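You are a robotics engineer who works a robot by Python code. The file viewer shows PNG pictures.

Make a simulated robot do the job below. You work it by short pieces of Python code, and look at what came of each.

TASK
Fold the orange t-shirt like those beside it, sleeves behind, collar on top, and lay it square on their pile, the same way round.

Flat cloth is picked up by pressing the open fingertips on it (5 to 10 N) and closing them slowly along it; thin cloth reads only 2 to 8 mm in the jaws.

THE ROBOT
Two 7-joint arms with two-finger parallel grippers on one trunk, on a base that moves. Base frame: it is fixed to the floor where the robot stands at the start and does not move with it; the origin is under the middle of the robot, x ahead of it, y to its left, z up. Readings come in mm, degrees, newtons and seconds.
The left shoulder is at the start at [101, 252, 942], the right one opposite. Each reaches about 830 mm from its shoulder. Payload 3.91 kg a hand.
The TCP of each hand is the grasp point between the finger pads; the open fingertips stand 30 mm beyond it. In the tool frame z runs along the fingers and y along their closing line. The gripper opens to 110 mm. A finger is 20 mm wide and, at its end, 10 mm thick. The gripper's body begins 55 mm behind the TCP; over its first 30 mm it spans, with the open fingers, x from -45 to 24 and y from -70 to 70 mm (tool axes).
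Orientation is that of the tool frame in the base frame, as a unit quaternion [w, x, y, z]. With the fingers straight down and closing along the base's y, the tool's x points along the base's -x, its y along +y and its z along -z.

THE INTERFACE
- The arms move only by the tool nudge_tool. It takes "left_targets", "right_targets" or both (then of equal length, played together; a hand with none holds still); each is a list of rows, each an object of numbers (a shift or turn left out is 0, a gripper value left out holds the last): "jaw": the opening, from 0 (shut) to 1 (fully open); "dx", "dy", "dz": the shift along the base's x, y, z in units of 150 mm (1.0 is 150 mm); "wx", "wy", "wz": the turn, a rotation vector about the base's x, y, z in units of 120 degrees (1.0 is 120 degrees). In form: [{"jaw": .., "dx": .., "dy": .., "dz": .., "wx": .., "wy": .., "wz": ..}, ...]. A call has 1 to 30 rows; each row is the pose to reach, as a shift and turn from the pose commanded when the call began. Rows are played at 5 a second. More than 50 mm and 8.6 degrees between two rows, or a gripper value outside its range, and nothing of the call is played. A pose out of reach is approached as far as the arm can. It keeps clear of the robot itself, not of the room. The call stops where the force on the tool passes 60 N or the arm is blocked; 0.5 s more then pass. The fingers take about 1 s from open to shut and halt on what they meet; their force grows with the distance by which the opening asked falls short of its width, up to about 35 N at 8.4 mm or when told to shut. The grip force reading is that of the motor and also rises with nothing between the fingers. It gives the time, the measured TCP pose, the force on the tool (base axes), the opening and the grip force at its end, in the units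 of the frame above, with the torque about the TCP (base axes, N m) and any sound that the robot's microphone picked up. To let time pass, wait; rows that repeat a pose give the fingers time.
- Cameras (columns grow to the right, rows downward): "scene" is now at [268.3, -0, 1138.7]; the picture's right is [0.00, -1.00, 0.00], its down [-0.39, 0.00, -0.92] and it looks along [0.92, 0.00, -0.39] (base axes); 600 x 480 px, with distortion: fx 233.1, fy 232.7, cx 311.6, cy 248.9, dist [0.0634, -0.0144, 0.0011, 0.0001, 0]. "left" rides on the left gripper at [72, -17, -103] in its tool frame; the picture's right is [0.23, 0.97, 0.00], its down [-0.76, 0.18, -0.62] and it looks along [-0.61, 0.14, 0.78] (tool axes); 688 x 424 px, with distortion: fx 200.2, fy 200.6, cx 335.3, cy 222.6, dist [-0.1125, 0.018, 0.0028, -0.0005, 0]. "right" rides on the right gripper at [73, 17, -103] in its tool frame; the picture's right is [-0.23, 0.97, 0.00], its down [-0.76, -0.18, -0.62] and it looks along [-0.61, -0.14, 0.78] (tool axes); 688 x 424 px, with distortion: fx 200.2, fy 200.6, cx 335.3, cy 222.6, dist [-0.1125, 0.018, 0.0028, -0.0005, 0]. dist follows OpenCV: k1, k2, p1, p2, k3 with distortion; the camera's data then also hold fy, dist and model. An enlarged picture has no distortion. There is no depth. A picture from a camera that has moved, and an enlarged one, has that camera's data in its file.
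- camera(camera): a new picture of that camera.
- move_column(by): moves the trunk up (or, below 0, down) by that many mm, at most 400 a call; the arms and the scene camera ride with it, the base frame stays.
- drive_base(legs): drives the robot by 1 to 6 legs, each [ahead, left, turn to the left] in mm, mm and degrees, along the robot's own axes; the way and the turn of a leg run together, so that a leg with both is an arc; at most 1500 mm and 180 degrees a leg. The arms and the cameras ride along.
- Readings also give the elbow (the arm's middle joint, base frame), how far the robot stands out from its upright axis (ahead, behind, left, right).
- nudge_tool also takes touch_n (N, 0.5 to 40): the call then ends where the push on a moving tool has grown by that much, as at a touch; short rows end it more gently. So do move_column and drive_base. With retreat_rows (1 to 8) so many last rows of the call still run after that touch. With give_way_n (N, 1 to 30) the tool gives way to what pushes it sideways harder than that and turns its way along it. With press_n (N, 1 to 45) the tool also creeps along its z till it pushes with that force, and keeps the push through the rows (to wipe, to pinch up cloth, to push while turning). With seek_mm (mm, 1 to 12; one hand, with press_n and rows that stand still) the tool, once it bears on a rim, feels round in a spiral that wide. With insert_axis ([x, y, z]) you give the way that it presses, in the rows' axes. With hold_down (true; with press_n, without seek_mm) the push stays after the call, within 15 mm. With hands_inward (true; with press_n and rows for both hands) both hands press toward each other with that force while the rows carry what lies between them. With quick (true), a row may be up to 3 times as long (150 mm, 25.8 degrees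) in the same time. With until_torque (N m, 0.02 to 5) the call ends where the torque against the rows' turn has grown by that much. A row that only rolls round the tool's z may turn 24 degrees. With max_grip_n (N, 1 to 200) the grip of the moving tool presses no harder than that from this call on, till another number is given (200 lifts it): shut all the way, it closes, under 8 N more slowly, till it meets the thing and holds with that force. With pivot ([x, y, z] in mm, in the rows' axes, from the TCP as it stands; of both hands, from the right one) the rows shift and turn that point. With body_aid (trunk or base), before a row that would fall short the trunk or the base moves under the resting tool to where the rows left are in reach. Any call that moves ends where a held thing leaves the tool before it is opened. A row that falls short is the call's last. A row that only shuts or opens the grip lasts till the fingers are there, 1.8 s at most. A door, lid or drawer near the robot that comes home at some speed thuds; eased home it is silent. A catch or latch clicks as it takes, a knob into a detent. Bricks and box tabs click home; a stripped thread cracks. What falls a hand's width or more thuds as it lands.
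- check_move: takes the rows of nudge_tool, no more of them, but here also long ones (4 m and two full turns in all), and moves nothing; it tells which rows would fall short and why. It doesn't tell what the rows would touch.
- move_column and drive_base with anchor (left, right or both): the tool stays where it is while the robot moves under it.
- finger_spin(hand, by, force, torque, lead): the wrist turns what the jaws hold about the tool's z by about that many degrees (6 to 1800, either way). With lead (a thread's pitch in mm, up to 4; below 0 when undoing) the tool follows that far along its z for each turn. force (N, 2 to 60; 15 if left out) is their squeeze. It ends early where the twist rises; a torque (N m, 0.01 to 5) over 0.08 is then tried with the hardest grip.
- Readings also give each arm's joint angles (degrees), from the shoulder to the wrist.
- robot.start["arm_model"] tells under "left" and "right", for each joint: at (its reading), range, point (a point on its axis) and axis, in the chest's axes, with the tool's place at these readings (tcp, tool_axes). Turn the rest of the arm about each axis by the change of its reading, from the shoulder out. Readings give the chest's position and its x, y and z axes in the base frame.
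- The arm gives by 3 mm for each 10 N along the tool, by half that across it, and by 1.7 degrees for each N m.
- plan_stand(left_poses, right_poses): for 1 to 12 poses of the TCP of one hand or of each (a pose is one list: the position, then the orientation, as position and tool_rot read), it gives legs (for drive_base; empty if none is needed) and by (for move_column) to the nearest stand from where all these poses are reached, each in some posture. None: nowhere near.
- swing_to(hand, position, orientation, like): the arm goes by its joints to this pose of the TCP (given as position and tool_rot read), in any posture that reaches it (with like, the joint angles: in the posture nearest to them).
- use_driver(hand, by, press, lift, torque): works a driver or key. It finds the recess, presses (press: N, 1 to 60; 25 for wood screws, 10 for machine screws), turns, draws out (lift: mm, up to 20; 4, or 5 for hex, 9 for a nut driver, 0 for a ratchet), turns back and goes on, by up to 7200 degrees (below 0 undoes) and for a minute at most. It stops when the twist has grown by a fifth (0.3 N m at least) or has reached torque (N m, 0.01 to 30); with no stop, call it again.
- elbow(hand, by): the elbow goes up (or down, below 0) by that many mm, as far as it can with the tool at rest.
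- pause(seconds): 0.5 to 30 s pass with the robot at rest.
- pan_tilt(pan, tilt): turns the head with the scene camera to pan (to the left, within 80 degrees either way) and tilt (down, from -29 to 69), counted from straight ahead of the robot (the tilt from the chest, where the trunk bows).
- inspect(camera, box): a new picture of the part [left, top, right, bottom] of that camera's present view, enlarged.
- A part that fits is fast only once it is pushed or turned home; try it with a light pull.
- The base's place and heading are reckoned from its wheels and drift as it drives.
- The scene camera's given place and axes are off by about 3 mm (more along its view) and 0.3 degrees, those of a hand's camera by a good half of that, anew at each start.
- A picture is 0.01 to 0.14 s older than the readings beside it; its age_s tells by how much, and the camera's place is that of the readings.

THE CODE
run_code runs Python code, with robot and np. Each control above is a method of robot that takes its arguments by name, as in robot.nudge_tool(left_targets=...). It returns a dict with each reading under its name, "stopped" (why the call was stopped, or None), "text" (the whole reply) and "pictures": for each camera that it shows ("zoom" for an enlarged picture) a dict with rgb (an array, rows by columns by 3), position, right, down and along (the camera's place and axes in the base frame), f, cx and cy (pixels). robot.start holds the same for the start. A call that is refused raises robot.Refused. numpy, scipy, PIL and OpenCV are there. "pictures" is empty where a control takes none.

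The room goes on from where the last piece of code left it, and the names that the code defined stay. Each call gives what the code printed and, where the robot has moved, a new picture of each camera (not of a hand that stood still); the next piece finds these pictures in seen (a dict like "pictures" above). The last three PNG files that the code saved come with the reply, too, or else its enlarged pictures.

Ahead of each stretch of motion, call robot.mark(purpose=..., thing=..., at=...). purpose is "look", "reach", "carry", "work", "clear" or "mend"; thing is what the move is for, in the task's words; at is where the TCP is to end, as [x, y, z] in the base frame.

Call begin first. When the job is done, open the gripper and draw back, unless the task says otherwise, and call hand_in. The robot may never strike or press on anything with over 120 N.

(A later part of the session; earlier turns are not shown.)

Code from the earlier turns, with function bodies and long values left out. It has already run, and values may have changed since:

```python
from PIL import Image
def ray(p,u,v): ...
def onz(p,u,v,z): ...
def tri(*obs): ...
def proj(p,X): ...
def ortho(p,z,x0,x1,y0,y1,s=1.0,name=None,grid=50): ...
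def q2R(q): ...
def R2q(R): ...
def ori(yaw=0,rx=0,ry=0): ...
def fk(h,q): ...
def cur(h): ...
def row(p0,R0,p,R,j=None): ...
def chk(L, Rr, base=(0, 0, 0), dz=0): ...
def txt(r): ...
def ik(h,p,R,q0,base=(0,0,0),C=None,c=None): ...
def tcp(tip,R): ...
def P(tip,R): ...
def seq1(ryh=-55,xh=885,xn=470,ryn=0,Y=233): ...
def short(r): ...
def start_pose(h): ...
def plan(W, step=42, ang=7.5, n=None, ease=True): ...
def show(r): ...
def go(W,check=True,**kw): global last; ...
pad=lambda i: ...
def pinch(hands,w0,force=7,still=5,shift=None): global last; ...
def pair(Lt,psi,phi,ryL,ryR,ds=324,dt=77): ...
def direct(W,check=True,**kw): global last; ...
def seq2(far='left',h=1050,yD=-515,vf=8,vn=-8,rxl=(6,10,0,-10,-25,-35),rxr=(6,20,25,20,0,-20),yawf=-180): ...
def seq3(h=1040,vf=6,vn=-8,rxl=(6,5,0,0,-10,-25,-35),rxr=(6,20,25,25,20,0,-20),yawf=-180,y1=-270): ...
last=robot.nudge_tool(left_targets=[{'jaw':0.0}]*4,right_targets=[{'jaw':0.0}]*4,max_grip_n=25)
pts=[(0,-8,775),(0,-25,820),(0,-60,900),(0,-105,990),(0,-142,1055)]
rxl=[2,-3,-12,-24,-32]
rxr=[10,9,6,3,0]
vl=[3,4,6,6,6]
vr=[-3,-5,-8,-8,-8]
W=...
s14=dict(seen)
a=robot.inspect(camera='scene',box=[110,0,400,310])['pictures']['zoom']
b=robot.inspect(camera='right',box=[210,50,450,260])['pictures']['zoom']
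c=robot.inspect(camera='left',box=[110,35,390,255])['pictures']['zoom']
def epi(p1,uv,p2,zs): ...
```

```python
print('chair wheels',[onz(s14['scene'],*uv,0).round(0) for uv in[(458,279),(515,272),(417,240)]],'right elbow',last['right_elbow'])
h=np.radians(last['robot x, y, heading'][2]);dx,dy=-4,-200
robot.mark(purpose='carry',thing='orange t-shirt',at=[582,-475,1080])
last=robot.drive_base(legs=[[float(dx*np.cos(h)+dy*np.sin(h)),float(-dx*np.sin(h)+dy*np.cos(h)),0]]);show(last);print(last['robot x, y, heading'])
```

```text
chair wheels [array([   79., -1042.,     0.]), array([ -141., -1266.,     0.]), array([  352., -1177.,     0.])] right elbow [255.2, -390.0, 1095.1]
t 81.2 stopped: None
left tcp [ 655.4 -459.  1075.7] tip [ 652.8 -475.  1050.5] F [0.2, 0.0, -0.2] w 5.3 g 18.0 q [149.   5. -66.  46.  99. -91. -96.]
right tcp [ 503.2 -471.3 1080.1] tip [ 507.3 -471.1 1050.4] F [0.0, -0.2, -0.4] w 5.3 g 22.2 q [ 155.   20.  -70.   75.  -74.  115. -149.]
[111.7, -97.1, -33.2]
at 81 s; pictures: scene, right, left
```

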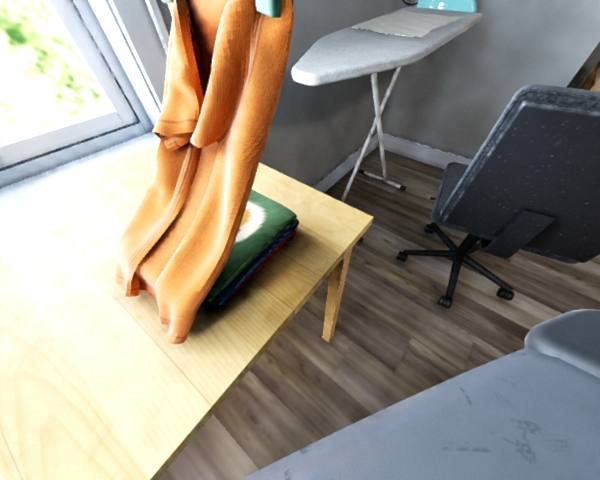

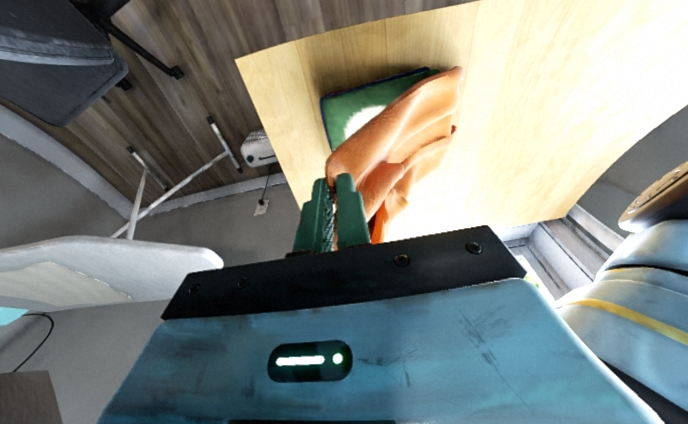

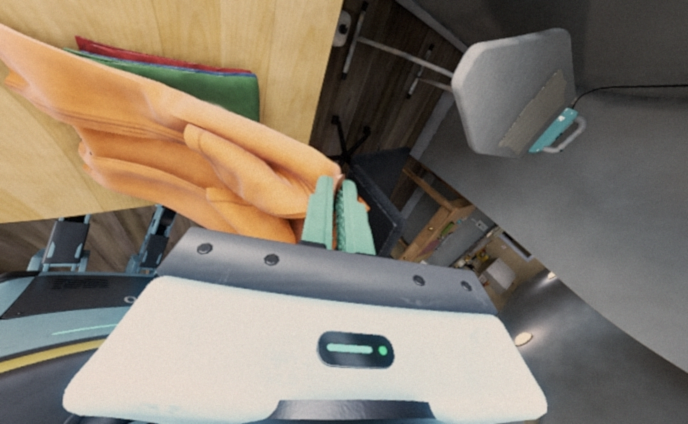

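```python
s15=dict(seen)
a=robot.inspect(camera='scene',box=[90,150,330,360])['pictures']['zoom']
b=robot.inspect(camera='right',box=[300,45,490,200])['pictures']['zoom']
c=robot.inspect(camera='left',box=[0,10,280,220])['pictures']['zoom']
print('hem near',tri((s15['scene'],176,343),(s15['right'],459,68),(s15['left'],82,168)))
print('table corner now',onz(s15['scene'],374,217,748).round(0),onz(s15['right'],235,59,748).round(0),'before',onz(s14['scene'],414,173,748).round(0),onz(s14['right'],145,92,748).round(0))
print('pile corner now',onz(s15['right'],321,98,800).round(0),onz(s15['left'],257,78,800).round(0),'before',onz(s14['right'],219,127,800).round(0),onz(s14['left'],358,99,800).round(0))
```

```text
hem near (array([ 510.8, -220.6,  751.9]), [np.float64(3.8), np.float64(6.1), np.float64(3.1)])
table corner now [ 411. -616.  748.] [ 408. -615.  748.] before [ 412. -615.  748.] [ 407. -615.  748.]
pile corner now [ 499. -484.  800.] [ 671. -478.  800.] before [ 503. -481.  800.] [ 673. -476.  800.]
at 83 s; pictures: 199_zoom.png, 200_zoom.png, 201_zoom.png
```

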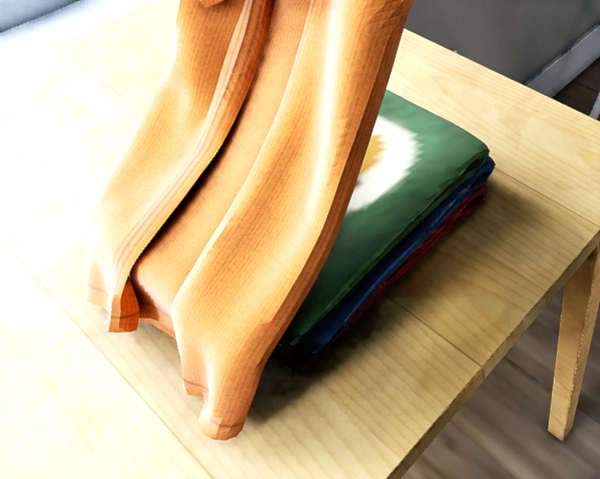

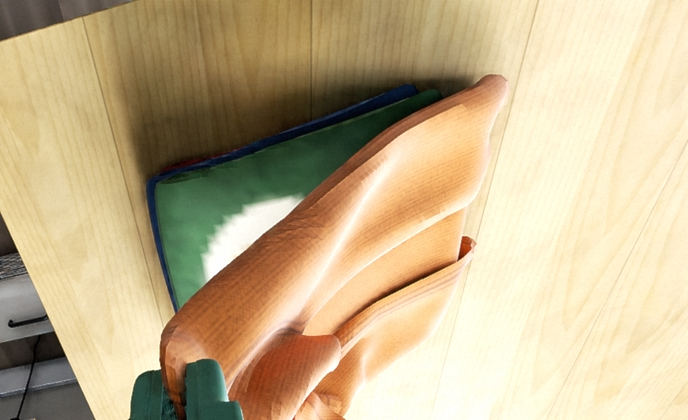

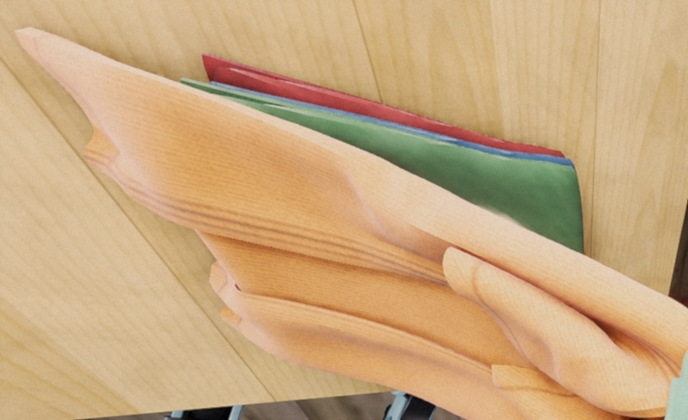

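```python
W={'left':[P([657,-533,1048],ori(-180,-46,6))],'right':[P([511,-530,1048],ori(0,-3,-8))]}
robot.mark(purpose='carry',thing='orange t-shirt',at=[584,-525,1075])
go(W,step=16,ang=5)
```

```text
5 rows
t 84.0 stopped: None
left tcp [ 658.5 -511.  1069.3] tip [ 656.4 -532.6 1048.6] F [-0.3, 0.2, -0.7] w 4.9 g 20.9 q [145.   4. -64.  48.  95. -76. -96.]
right tcp [ 506.3 -528.4 1077.8] tip [ 510.5 -530.  1048.1] F [0.2, 0.1, -0.2] w 5.3 g 21.6 q [ 156.   22.  -74.   71.  -78.  115. -159.]
left joints allow a turn about the tool's z of [70.0, -270.0]
right joints allow a turn about the tool's z of [330.0, -10.0]
at 84 s; pictures: scene, right, left
```

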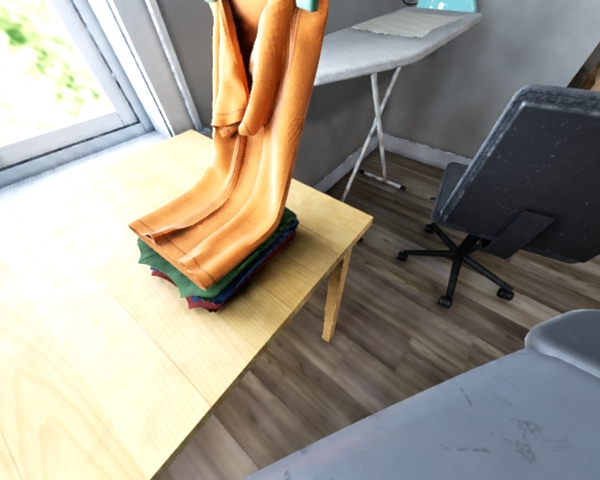

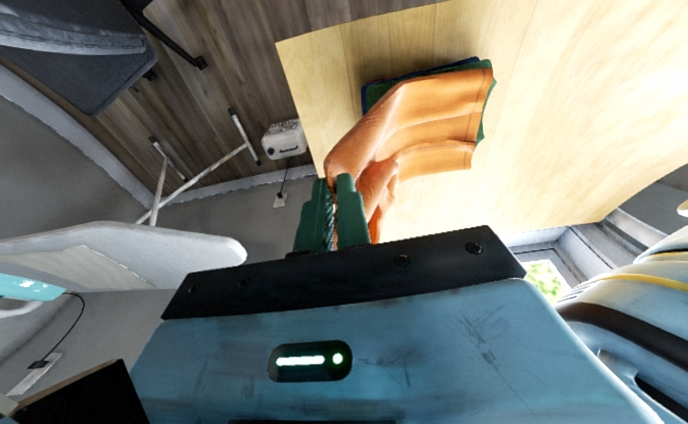

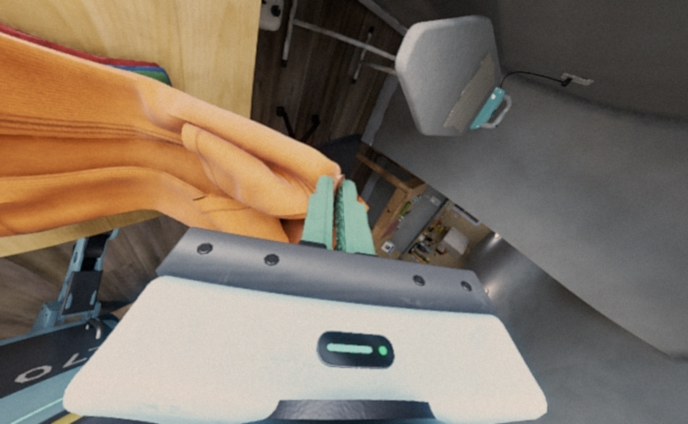

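```python
s16=dict(seen)
a=robot.inspect(camera='scene',box=[110,160,320,330])['pictures']['zoom']
b=robot.inspect(camera='right',box=[340,40,520,190])['pictures']['zoom']
Image.fromarray(a['rgb']).save('a.png');Image.fromarray(b['rgb']).save('b.png')
i1=ortho(a,803,460,720,-540,-230,2,None,grid=20);i2=ortho(b,803,460,720,-540,-230,2,None,grid=20)
Image.fromarray(np.hstack([i1,i2])).save('o2.png')
print('hem near',tri((s16['scene'],205,289),(s16['right'],492,69)),'hem far',tri((s16['scene'],129,225),(s16['right'],471,168)))
```

```text
hem near (array([ 505.9, -288.2,  814.2]), [np.float64(1.4), np.float64(1.4)]) hem far (array([ 682.3, -290.3,  823.3]), [np.float64(2.8), np.float64(2.8)])
at 86 s; pictures: a.png, b.png, o2.png
```

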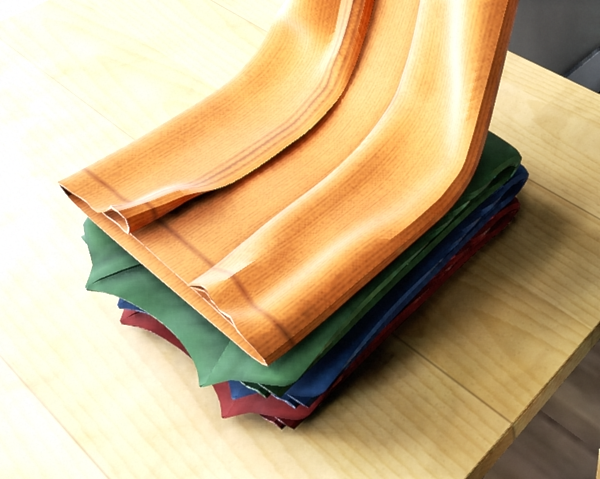

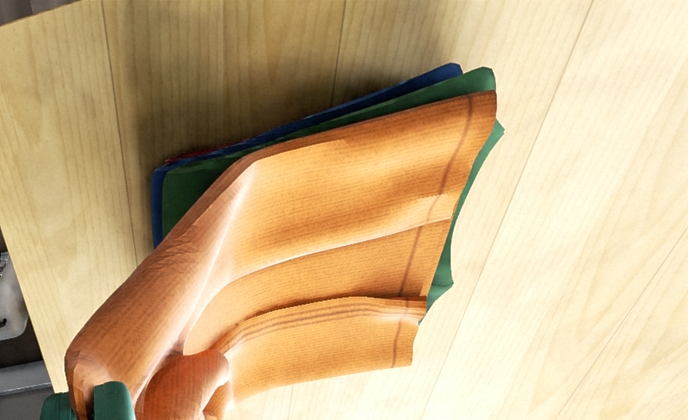

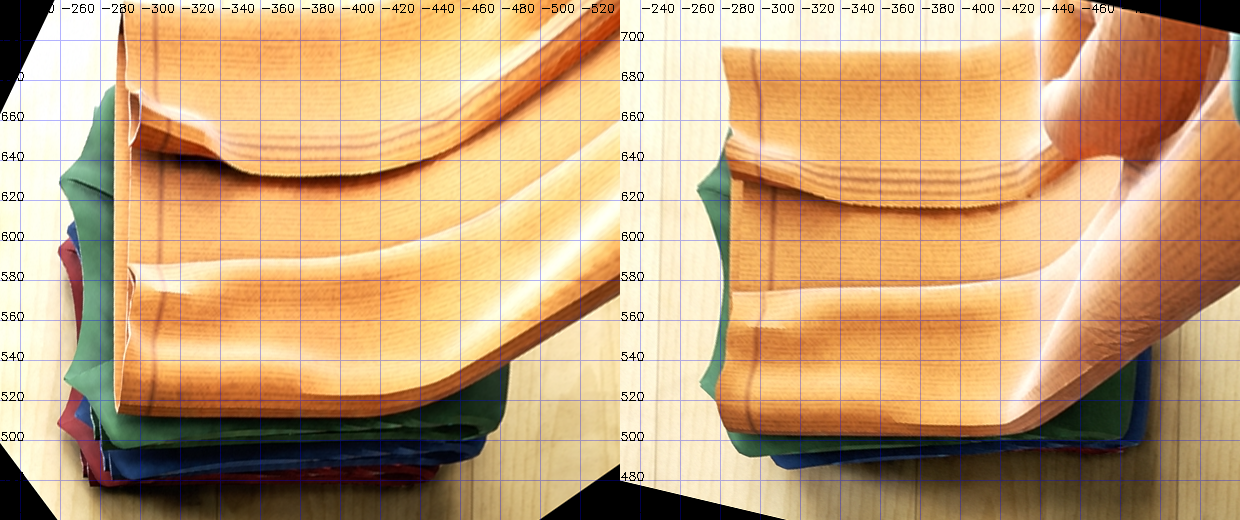

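```python
pts=[(-524,1008),(-480,994),(-422,974),(-368,936),(-332,890),(-316,852),(-313,828)]
rxl=[-44,-42,-40,-40,-40,-40,-40];rxr=[-5,-8,-12,-17,-21,-24,-25]
W={'left':[P([658,y-2,z],ori(-180,a_,6)) for (y,z),a_ in zip(pts,rxl)],
   'right':[P([513,y+1,z],ori(0,a_,-7)) for (y,z),a_ in zip(pts,rxr)]}
robot.mark(purpose='work',thing='orange t-shirt (fold the collar half over, on the pile)',at=[586,-298,852])
go(W,step=24,ang=6)
```

```text
16 rows
t 89.5 stopped: None
left tcp [ 660.4 -295.5  851.3] tip [ 657.9 -314.7  828.4] F [0.5, 0.7, 0.9] w 4.9 g 20.7 q [117.  48. -66. 110.  91. -67. -86.]
right tcp [ 510.  -298.8  855.5] tip [ 513.2 -311.3  828.4] F [0.4, -0.1, 0.7] w 5.3 g 22.0 q [ 150.   -3.  -94.   99.  -85.  102. -112.]
left joints allow a turn about the tool's z of [80.0, -250.0]
right joints allow a turn about the tool's z of [290.0, -60.0]
at 90 s; pictures: scene, right, left
```

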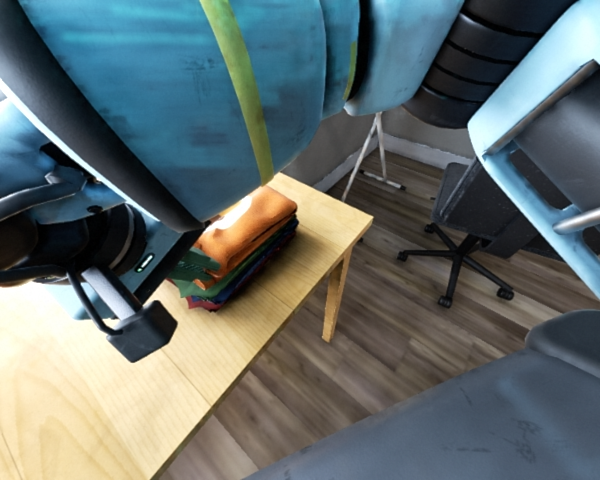

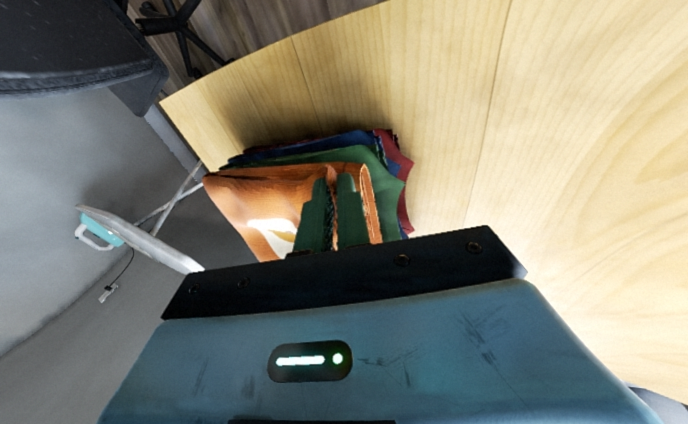

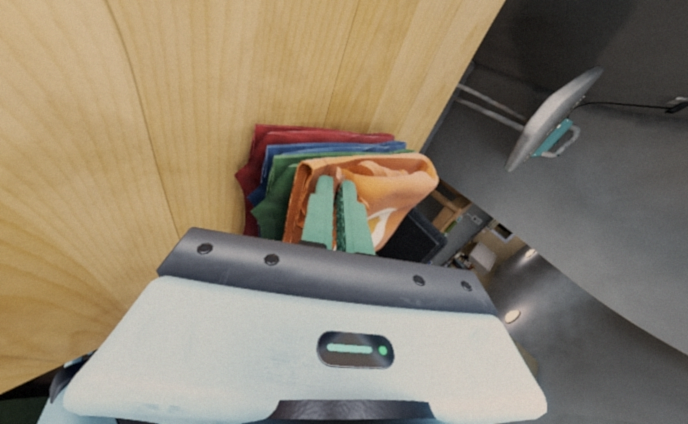

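```python
s17=dict(seen)
a=robot.inspect(camera='scene',box=[160,165,320,325])['pictures']['zoom']
b=robot.inspect(camera='right',box=[185,110,430,275])['pictures']['zoom']
c=robot.inspect(camera='left',box=[225,110,455,265])['pictures']['zoom']
```

```text
at 90 s; pictures: 210_zoom.png, 211_zoom.png, 212_zoom.png
```

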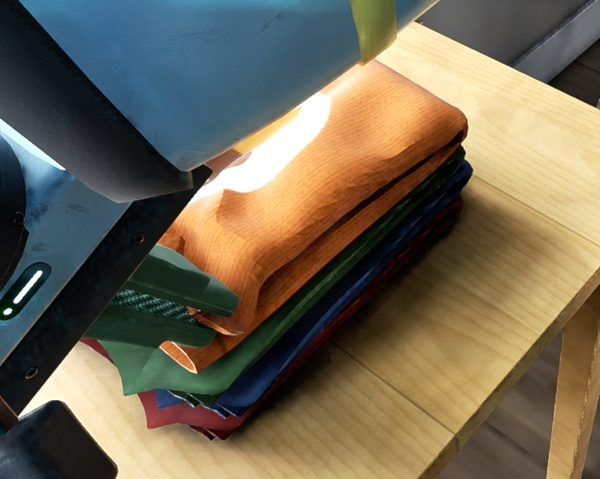

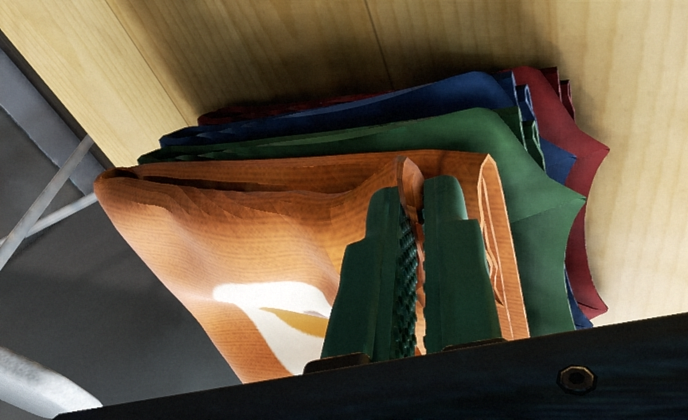

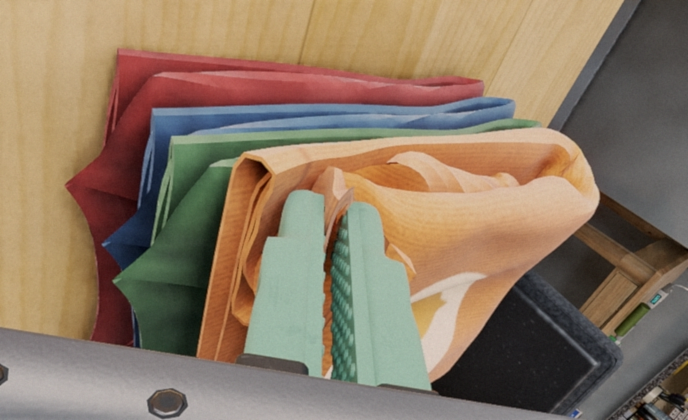

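```python
print('fold near',tri((a,466,125),(b,95,183)))
print('hem near',tri((a,197,373),(b,488,153)))
print('green near corner',tri((a,463,150),(b,138,160)))
print('logo near edge',tri((a,262,186),(b,320,287)))
for uv in[(598,200),(560,135),(410,153),(515,178),(243,153)]:
    print(uv,[onz(c,*uv,z).round(0).tolist() for z in(810,825,840)])
```

```text
fold near (array([ 497.1, -471.1,  832.8]), [np.float64(0.8), np.float64(0.8)])
hem near (array([ 492.4, -284.8,  830.1]), [np.float64(1.1), np.float64(1.1)])
green near corner (array([ 501.6, -472.8,  808.9]), [np.float64(1.7), np.float64(1.7)])
logo near edge (array([ 554.3, -374. ,  830.7]), [np.float64(0.4), np.float64(0.4)])
(598, 200) [[606.0, -616.0, 810.0], [626.0, -557.0, 825.0], [645.0, -498.0, 840.0]]
(560, 135) [[667.0, -480.0, 810.0], [678.0, -441.0, 825.0], [689.0, -402.0, 840.0]]
(410, 153) [[667.0, -364.0, 810.0], [678.0, -342.0, 825.0], [689.0, -320.0, 840.0]]
(515, 178) [[645.0, -459.0, 810.0], [659.0, -423.0, 825.0], [673.0, -388.0, 840.0]]
(243, 153) [[673.0, -291.0, 810.0], [683.0, -280.0, 825.0], [693.0, -269.0, 840.0]]
at 90 s; pictures: none, as the robot has not moved
```

```python
robot.mark(purpose='clear',thing='orange t-shirt',at=[586,-235,915])
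S_=[(-313,829,10),(-313,830,17),(-310,830,24),(-300,829,24),(-286,827,24),(-271,825,24),(-257,824,24),(-248,840,24),(-240,868,24),(-236,885,24)]
rxl=[-35,-28,-20,-12,-5,0,3,3,0,-2];rxr=[-22,-17,-11,-5,0,3,5,5,2,0]
direct({'left':[P([658,y-2,z],ori(-180,a_,6))+(j,) for (y,z,j),a_ in zip(S_,rxl)],'right':[P([514,y+1,z],ori(0,a_,-7))+(j,) for (y,z,j),a_ in zip(S_,rxr)]})
s18=dict(seen)
a=robot.inspect(camera='scene',box=[120,160,320,325])['pictures']['zoom']
b=robot.inspect(camera='right',box=[90,100,350,290])['pictures']['zoom']
c=robot.inspect(camera='left',box=[330,110,600,290])['pictures']['zoom']
```

```text
t 92.0 stopped: None
left tcp [ 662.5 -237.6  913.5] tip [ 659.4 -238.6  883.7] F [0.0, 0.0, -0.3] w 23.9 g 0.0 q [ 143.   38.  -82.   94.  109. -103.  -87.]
right tcp [ 510.4 -235.6  913.9] tip [ 514.1 -235.7  884.1] F [-0.2, -0.1, 0.0] w 24.3 g 0.0 q [ 148.   -1.  -81.   96.  -76.   93. -115.]
left joints allow a turn about the tool's z of [80.0, -270.0]
right joints allow a turn about the tool's z of [210.0, -50.0]
at 92 s; pictures: scene, right, left, 215_zoom.png, 216_zoom.png, 217_zoom.png
```

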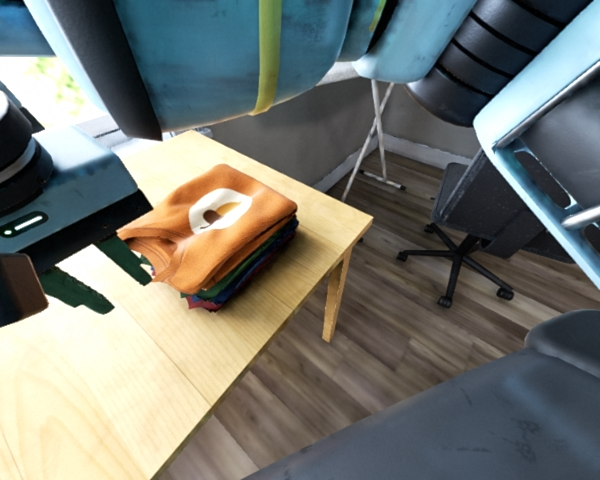

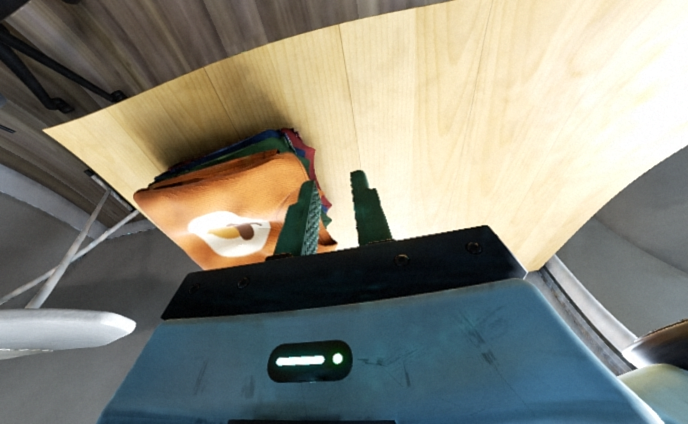

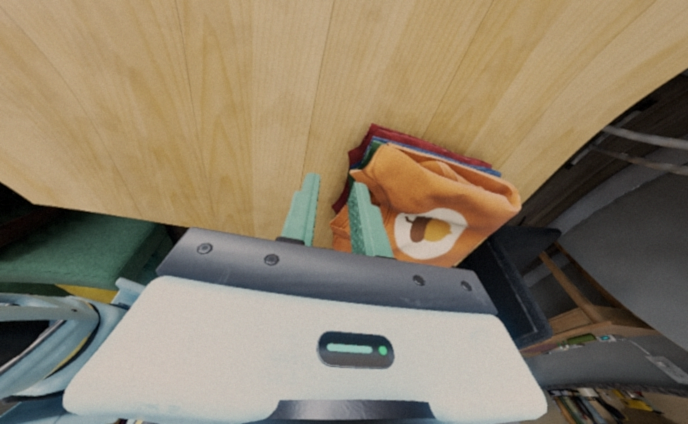

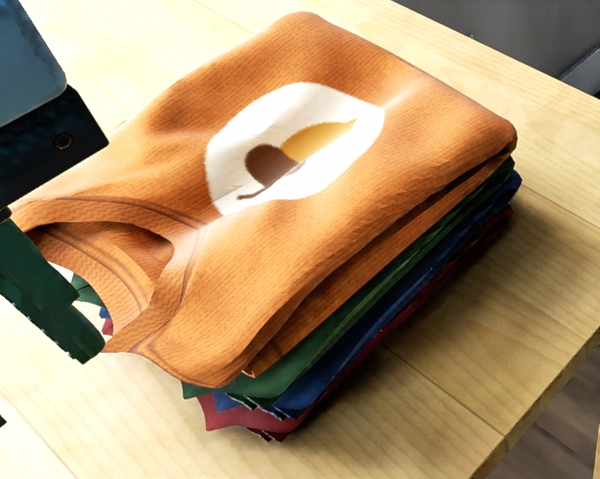

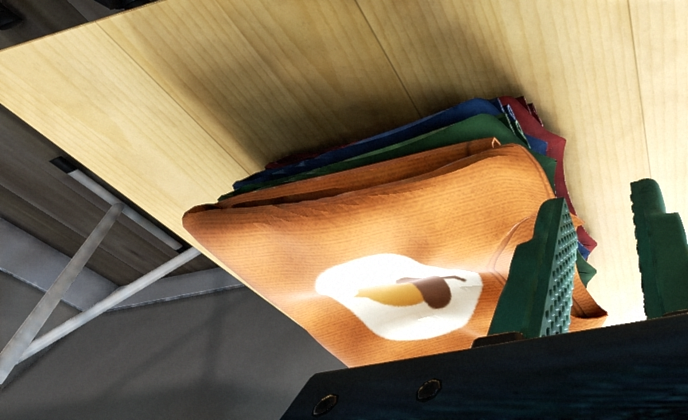

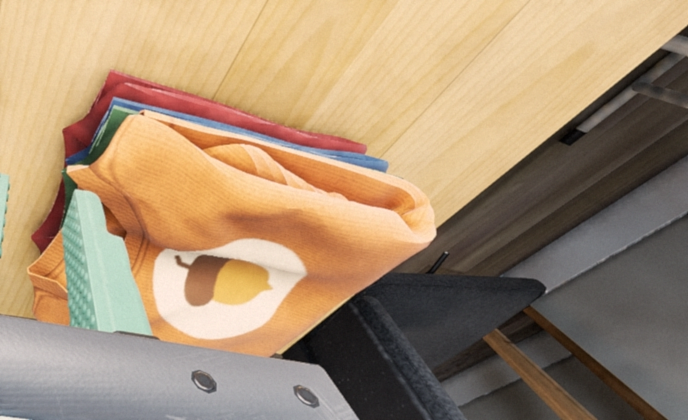

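```python
print('acorn tip',tri((a,356,119),(b,354,293),(c,273,288)))
print('stem end',tri((a,238,197),(b,466,279),(c,177,257)))
print('logo bottom',tri((a,385,108),(b,315,286),(c,307,272)))
print('collar near tip',tri((a,103,351),(c,27,270)))
print('collar far tip',tri((b,607,316),(c,66,170)))
print('shoulder near',tri((a,215,387),(b,515,146)))
print('fold near',tri((a,516,135),(b,183,218)))
print('fold far',tri((a,305,13),(c,436,228)))
def epi2(p1,uv,p2,zs=(820,835,850,865)):
    return [(onz(p1,*uv,z).round(0).tolist(),np.round(proj(p2,onz(p1,*uv,z))).tolist()) for z in zs]
print(epi2(c,(250,190),a));print(epi2(c,(250,146),a));print(epi2(c,(130,116),a))
i1=ortho(a,835,460,720,-520,-220,1.6,None,grid=20);i2=ortho(c,835,460,720,-520,-220,1.6,None,grid=20);i3=ortho(b,835,460,720,-520,-220,1.6,None,grid=20)
Image.fromarray(np.hstack([i1,i2,i3])).save('o2.png')
```

```text
acorn tip (array([ 583.4, -431.1,  826.1]), [np.float64(3.9), np.float64(4.0), np.float64(2.5)])
stem end (array([ 593.3, -351. ,  821.6]), [np.float64(3.0), np.float64(3.1), np.float64(1.7)])
logo bottom (array([ 587.5, -464. ,  811.4]), [np.float64(9.6), np.float64(12.5), np.float64(5.5)])
collar near tip (array([ 563.6, -252.9,  825.1]), [np.float64(0.0), np.float64(0.0)])
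collar far tip (array([ 645.5, -258.5,  830.5]), [np.float64(2.5), np.float64(2.5)])
shoulder near (array([ 494.8, -271.8,  842.8]), [np.float64(1.2), np.float64(1.2)])
fold near (array([ 496. , -470.4,  835.1]), [np.float64(0.6), np.float64(0.6)])
fold far (array([ 665.6, -465.3,  846.9]), [np.float64(3.7), np.float64(3.7)])
[([652.0, -366.0, 820.0], [202.0, 144.0]), ([659.0, -354.0, 835.0], [166.0, 131.0]), ([666.0, -342.0, 850.0], [126.0, 116.0]), ([674.0, -330.0, 865.0], [83.0, 101.0])]
[([676.0, -349.0, 820.0], [153.0, 143.0]), ([681.0, -339.0, 835.0], [119.0, 130.0]), ([687.0, -328.0, 850.0], [82.0, 115.0]), ([692.0, -317.0, 865.0], [41.0, 100.0])]
[([676.0, -281.0, 820.0], [41.0, 212.0]), ([682.0, -276.0, 835.0], [9.0, 194.0]), ([687.0, -271.0, 850.0], [-26.0, 175.0]), ([693.0, -265.0, 865.0], [-62.0, 154.0])]
at 92 s; pictures: o2.png
```

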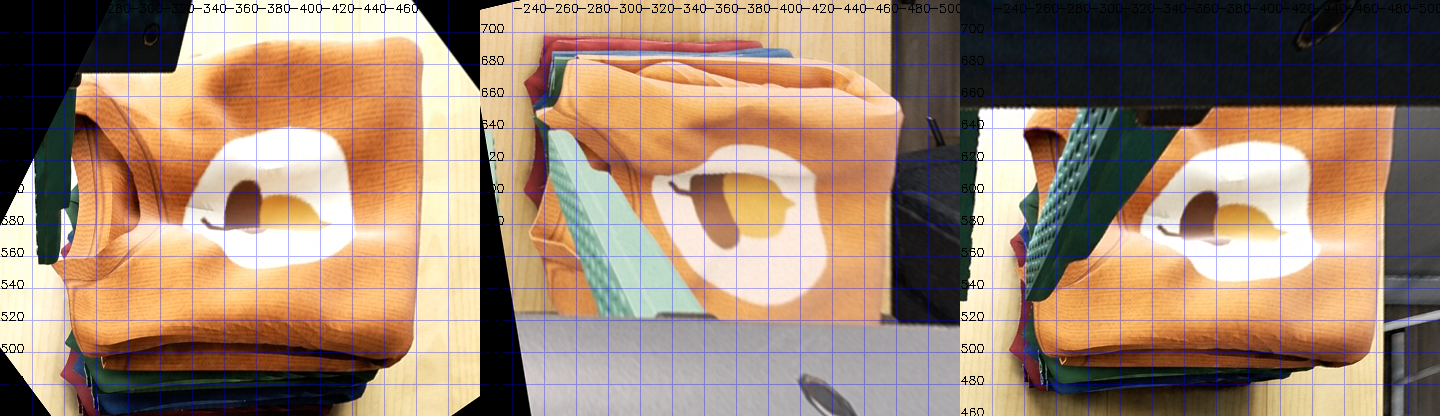

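```python
robot.mark(purpose='work',thing='orange t-shirt (pat it flat on the pile)',at=[588,-330,843])
def both(y,z,j=None,xl=657,xr=520,rl=0,rr=0):
    return P([xl,y,z],ori(-180,rl,5))+(j,),P([xr,y,z],ori(0,rr,-6))+(j,)
ws=[both(-290,880,44),both(-330,862,50),both(-332,828,50)]
go({'left':[w[0] for w in ws],'right':[w[1] for w in ws]},step=30)
last=robot.nudge_tool(left_targets=[{'dx':0.0}]*7,right_targets=[{'dx':0.0}]*7,press_n=5);show(last)
```

```text
6 rows
t 93.8 stopped: None
left tcp [ 658.2 -331.5  858.7] tip [ 655.6 -331.7  828.8] F [-0.6, 0.0, 0.9] w 49.0 g 0.1 q [138.  23. -86.  80. 102. -98. -88.]
right tcp [ 516.6 -331.7  858.6] tip [ 519.8 -331.8  828.8] F [-0.3, -0.2, 0.6] w 49.4 g 0.0 q [ 141.   12.  -85.  101.  -82.   92. -124.]
left joints allow a turn about the tool's z of [80.0, -280.0]
right joints allow a turn about the tool's z of [300.0, -50.0]
t 95.6 stopped: None
left tcp [ 657.6 -331.3  852.1] tip [ 655.  -331.5  822.2] F [0.1, 0.2, 2.4] w 49.0 g 0.0 q [138.  23. -86.  80. 102. -98. -88.]
right tcp [ 517.3 -331.4  852.5] tip [ 520.5 -331.5  822.7] F [-0.5, -0.4, 2.6] w 49.4 g 0.0 q [ 140.   12.  -86.  101.  -83.   91. -123.]
left_mean force [0.0, 0.12, 1.25]
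right_mean force [-0.15, -0.13, 1.64]
left joints allow a turn about the tool's z of [80.0, -280.0]
right joints allow a turn about the tool's z of [300.0, -50.0]
at 96 s; pictures: scene, right, left
```

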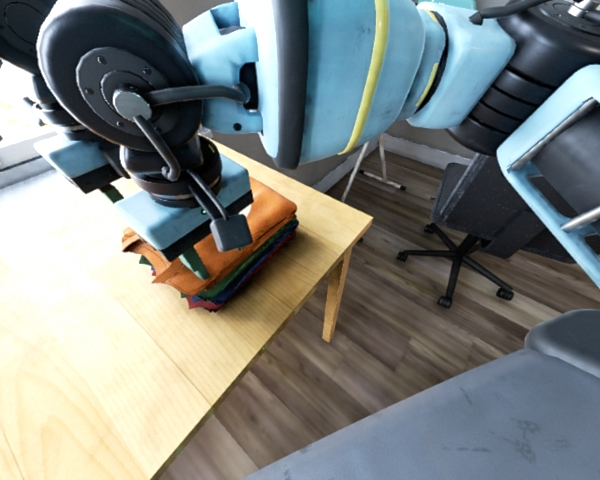

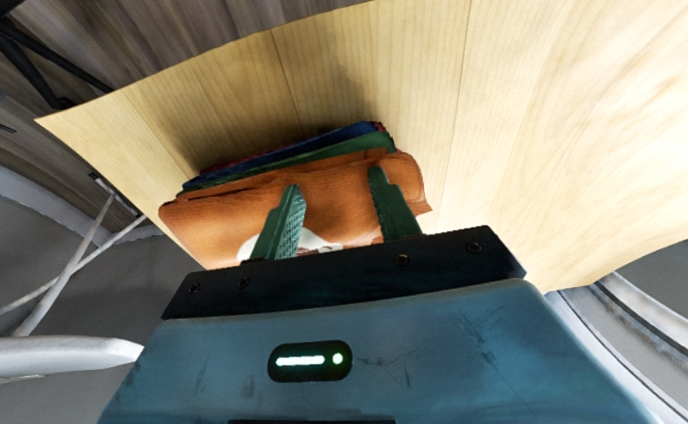

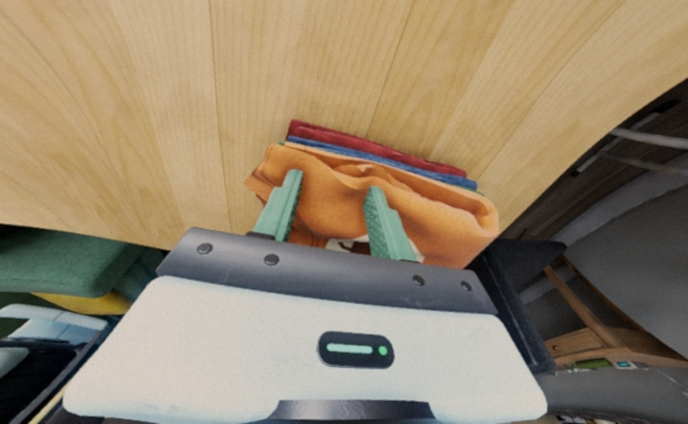

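```python
ws=[both(-331.5,817,50,655,520.5),both(-331.5,816,50,655,520.5)]
direct({'left':[w[0][:2] for w in ws],'right':[w[1][:2] for w in ws]})
robot.mark(purpose='work',thing='orange t-shirt (pat it flat on the pile)',at=[588,-428,850])
ws=[both(-333,850,None,655,520),both(-355,870,None,655,520),both(-405,872,None,655,520),both(-426,856,None,655,520),both(-428,830,None,655,520),both(-428,820,None,655,520)]
go({'left':[w[0] for w in ws],'right':[w[1] for w in ws]},step=22)
```

```text
t 96.3 stopped: None
left tcp [ 658.  -331.8  849.1] tip [ 655.4 -331.9  819.2] F [-0.7, 0.8, 8.4] w 49.0 g 0.0 q [137.  23. -87.  80. 102. -98. -88.]
right tcp [ 517.  -331.3  849. ] tip [ 520.3 -331.3  819.2] F [1.1, -0.6, 11.2] w 49.4 g 0.0 q [ 140.   12.  -86.  102.  -83.   91. -123.]
left joints allow a turn about the tool's z of [80.0, -280.0]
right joints allow a turn about the tool's z of [300.0, -50.0]
9 rows
t 98.5 stopped: None
left tcp [ 657.9 -428.   848.8] tip [ 655.2 -427.8  818.9] F [0.3, -0.5, 8.4] w 49.0 g 0.0 q [138.   2. -88.  50. 101. -98. -98.]
right tcp [ 517.1 -428.1  848.8] tip [ 520.2 -428.   819. ] F [0.2, -0.1, 7.2] w 49.4 g 0.0 q [ 138.   24.  -85.  100.  -84.   93. -136.]
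left joints allow a turn about the tool's z of [70.0, -270.0]
right joints allow a turn about the tool's z of [310.0, -30.0]
at 99 s; pictures: scene, right, left
```

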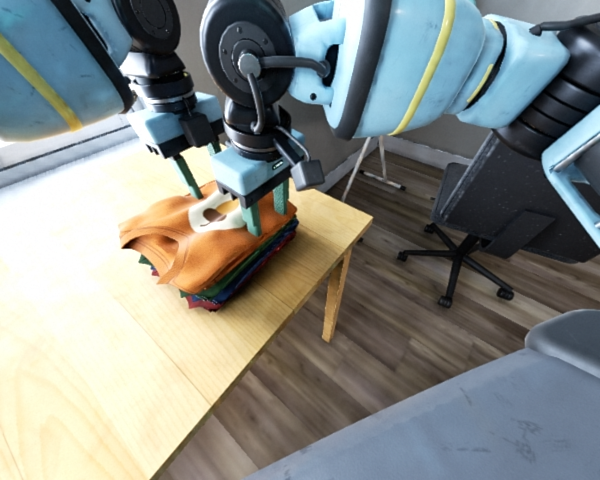

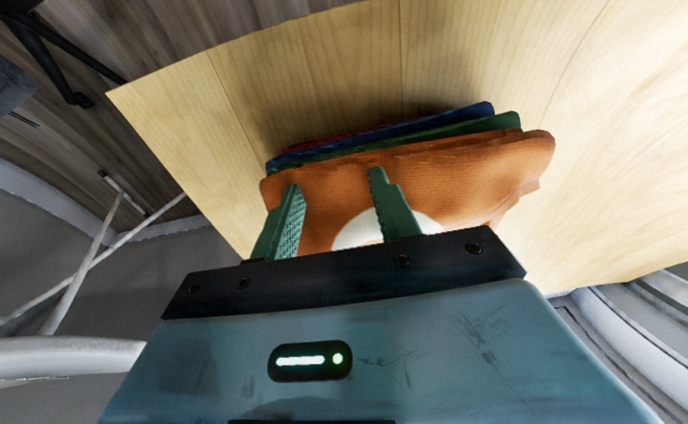

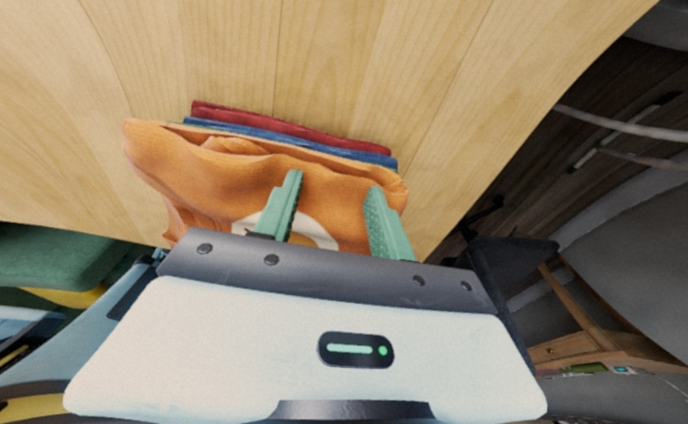

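```python
robot.mark(purpose='clear',thing='orange t-shirt',at=[586,-380,990])
go({'left':[P([655,-427,860],ori(-180,0,5))+(52,),P([668,-375,925],ori(-178,-6,5))+(85,),P([680,-320,965],ori(-175,-14,5))+(110,)],
    'right':[P([520,-428,860],ori(0,0,-6))+(52,),P([495,-432,925],ori(-6,2,-6))+(85,),P([470,-440,965],ori(-12,4,-6))+(110,)]},step=32)
s19=dict(seen)
a=robot.inspect(camera='scene',box=[105,150,320,325])['pictures']['zoom']
```

```text
8 rows
t 100.6 stopped: None
left tcp [ 682.1 -313.   990.3] tip [ 679.6 -320.2  961.3] F [0.3, -0.3, 0.2] w 109.8 g 0.0 q [ 146.   28.  -77.   76.  107. -101.  -87.]
right tcp [ 467.6 -442.8  991.6] tip [ 470.6 -440.8  961.8] F [0.1, -0.1, 0.5] w 109.8 g 0.1 q [ 150.   28.  -76.   97.  -68.  104. -126.]
left joints allow a turn about the tool's z of [80.0, -270.0]
right joints allow a turn about the tool's z of [300.0, -50.0]
at 101 s; pictures: scene, right, left, 230_zoom.png
```

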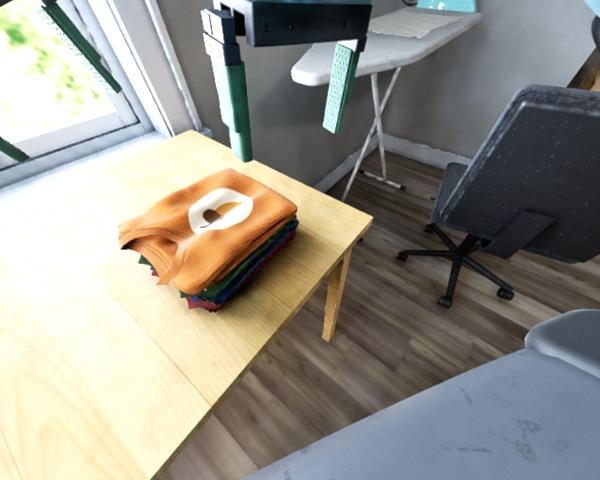

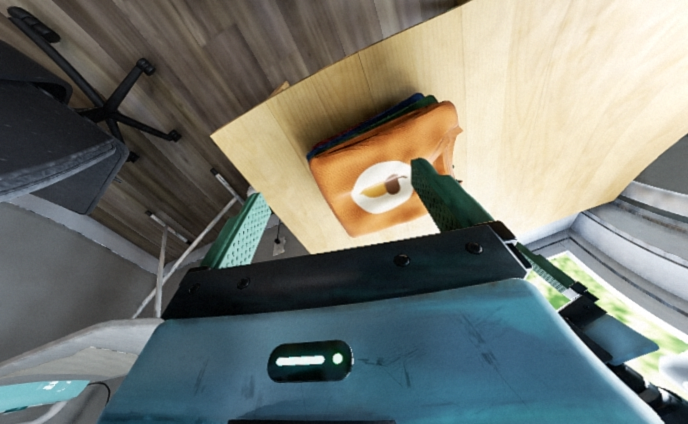

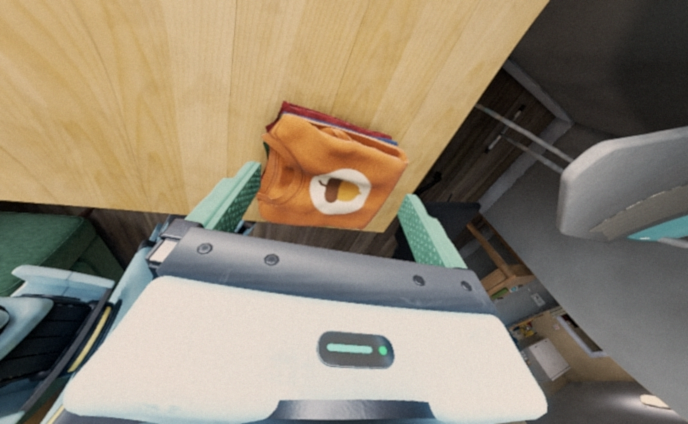

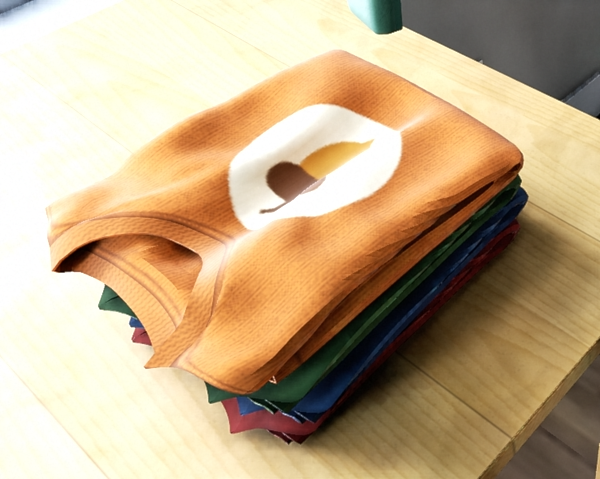

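```python
b=robot.inspect(camera='right',box=[290,80,480,250])['pictures']['zoom']
c=robot.inspect(camera='left',box=[240,90,430,245])['pictures']['zoom']
Image.fromarray(b['rgb']).save('b.png');Image.fromarray(c['rgb']).save('c.png')
i1=ortho(a,832,460,720,-520,-220,1.6,None,grid=20);i2=ortho(c,832,460,720,-520,-220,1.6,None,grid=20);i3=ortho(b,832,460,720,-520,-220,1.6,None,grid=20)
Image.fromarray(np.hstack([i1,i2,i3])).save('o2.png')
print('red collar tip near',onz(a,229,433,753).round(0),'green collar near',onz(a,209,403,795).round(0),'green collar far',onz(a,98,308,795).round(0))
```

```text
red collar tip near [ 544. -259.  753.] green collar near [ 537. -262.  795.] green collar far [ 639. -259.  795.]
at 101 s; pictures: b.png, c.png, o2.png
```

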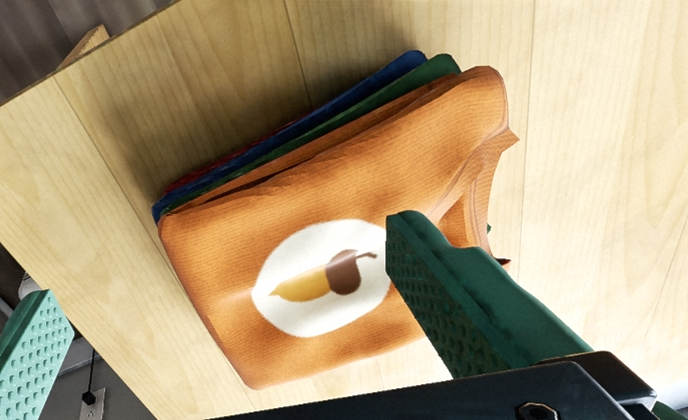

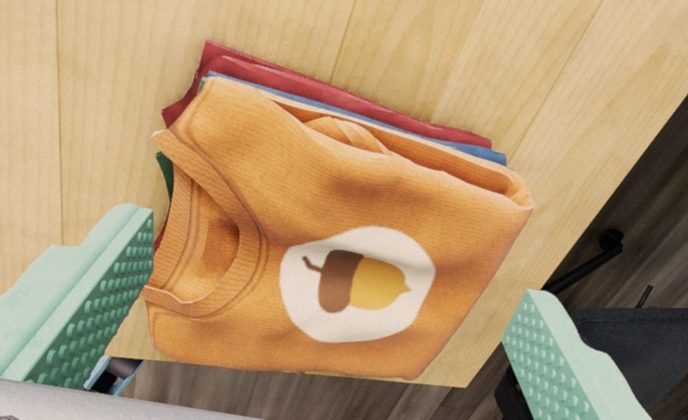

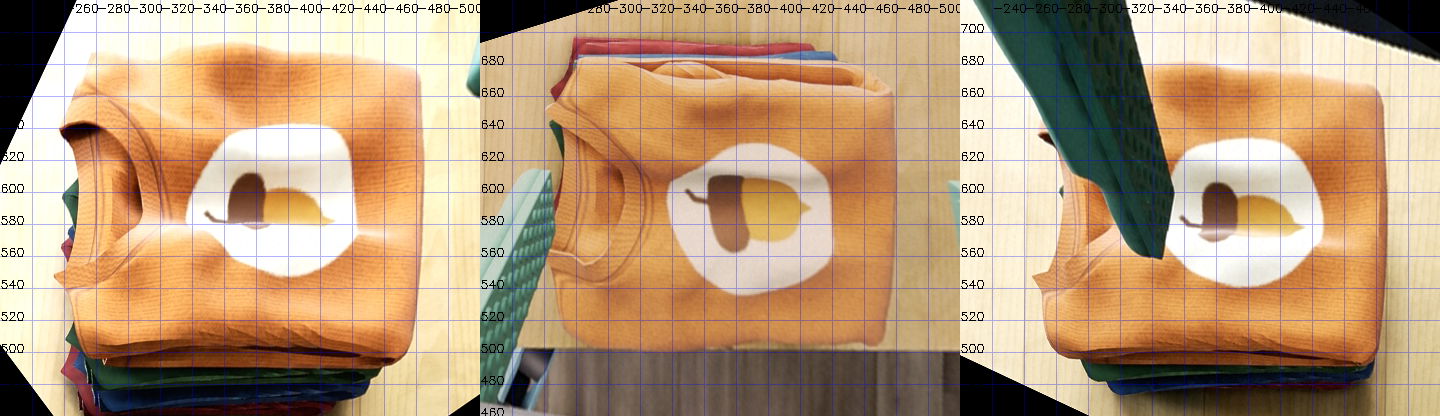

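```python
print('collar near',tri((a,145,367),(b,519,139),(c,140,300)))
print('collar far',tri((a,52,270),(c,153,135)))
print('fold near',tri((a,522,160),(b,160,225)))
print('fold far',tri((a,338,50),(b,252,390),(c,531,205)))
print('shoulder near',tri((a,245,393),(b,497,70)))
print('shoulder far',tri((a,47,208),(c,208,78)))
print('acorn tip',tri((a,374,140),(b,270,295),(c,412,289)),'stem',tri((a,260,212),(b,377,257),(c,304,258)))
print('far ridge',tri((a,190,120),(b,385,350)))
```

```text
collar near (array([ 550.7, -258.9,  827.8]), [np.float64(5.2), np.float64(2.8), np.float64(2.9)])
collar far (array([ 649. , -259.1,  824.8]), [np.float64(2.0), np.float64(2.0)])
fold near (array([ 502.5, -478.6,  821.1]), [np.float64(1.4), np.float64(1.4)])
fold far (array([ 665.5, -477.9,  833.1]), [np.float64(3.9), np.float64(4.2), np.float64(3.6)])
shoulder near (array([ 505.7, -273.6,  824.9]), [np.float64(1.0), np.float64(1.0)])
shoulder far (array([ 683.5, -279.5,  833.9]), [np.float64(1.8), np.float64(1.8)])
acorn tip (array([ 586.1, -433.1,  824.7]), [np.float64(1.9), np.float64(1.9), np.float64(0.9)]) stem (array([ 595. , -352.6,  822.4]), [np.float64(2.3), np.float64(2.3), np.float64(0.5)])
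far ridge (array([ 672.4, -367.7,  840.4]), [np.float64(2.9), np.float64(2.9)])
at 101 s; pictures: none, as the robot has not moved
```

```python
robot.mark(purpose='clear',thing='orange t-shirt',at=[600,-150,1040])
go({'left':[P([600,-150,1010],ori(-155,-14,0))],'right':[P([390,-440,1010],ori(-22,4,-6))]})
a=robot.inspect(camera='scene',box=[105,150,320,325])['pictures']['zoom']
```

```text
6 rows
t 102.4 stopped: None
left tcp [ 600.4 -142.5 1039.3] tip [ 600.3 -149.7 1010.2] F [0.1, 0.1, -0.6] w 109.8 g 0.0 q [ 156.   52.  -71.  110.  120. -106.  -53.]
right tcp [ 386.5 -442.  1039.6] tip [ 389.7 -439.9 1009.8] F [0.2, -0.4, 0.0] w 109.8 g 0.0 q [ 157.   37.  -72.  106.  -57.  107. -111.]
left joints allow a turn about the tool's z of [120.0, -230.0]
right joints allow a turn about the tool's z of [290.0, -60.0]
at 102 s; pictures: scene, right, left, 236_zoom.png
```

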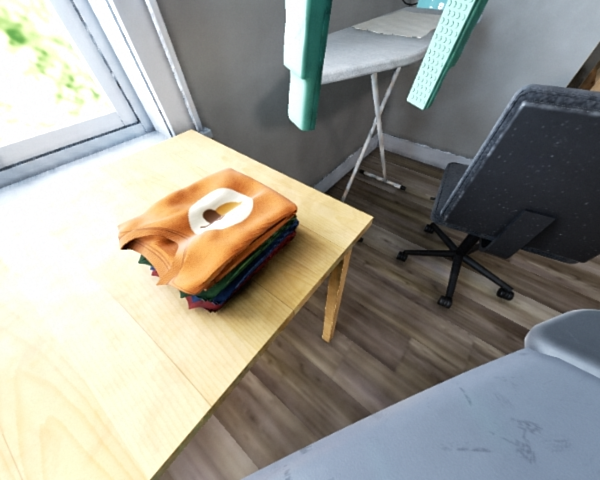

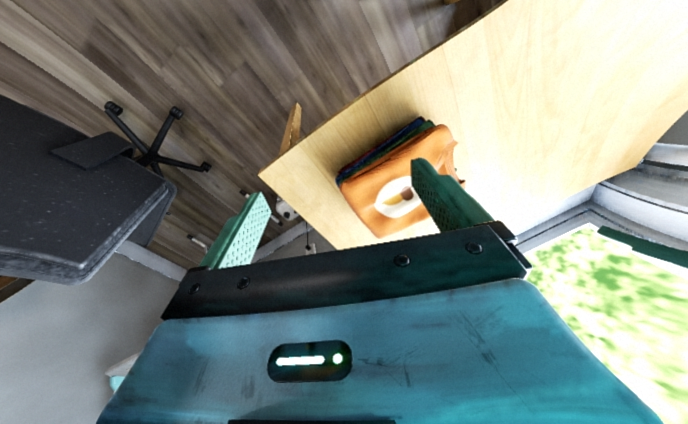

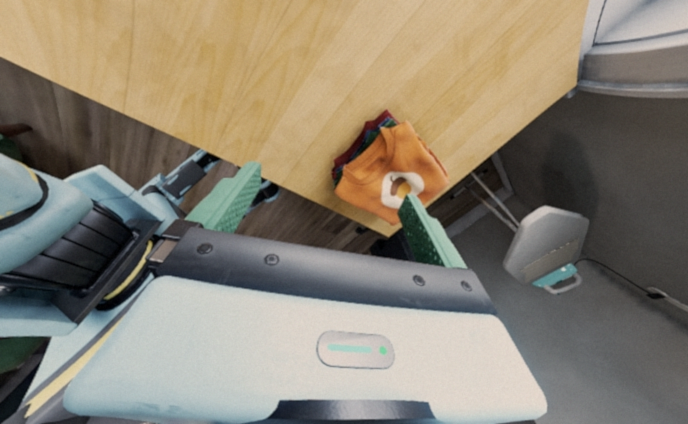

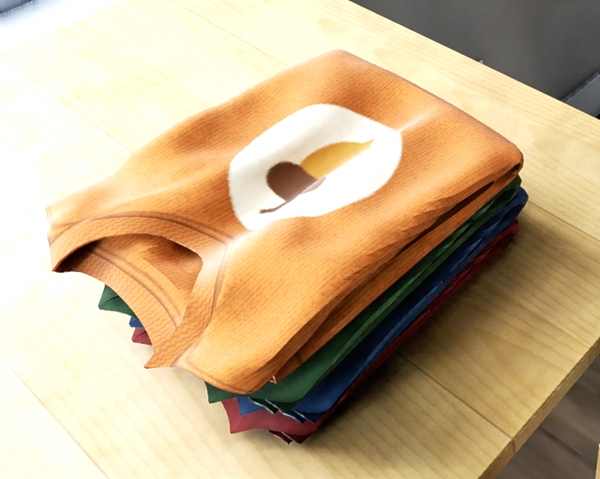

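Request:
hand_in()

```text
Handed in.
```

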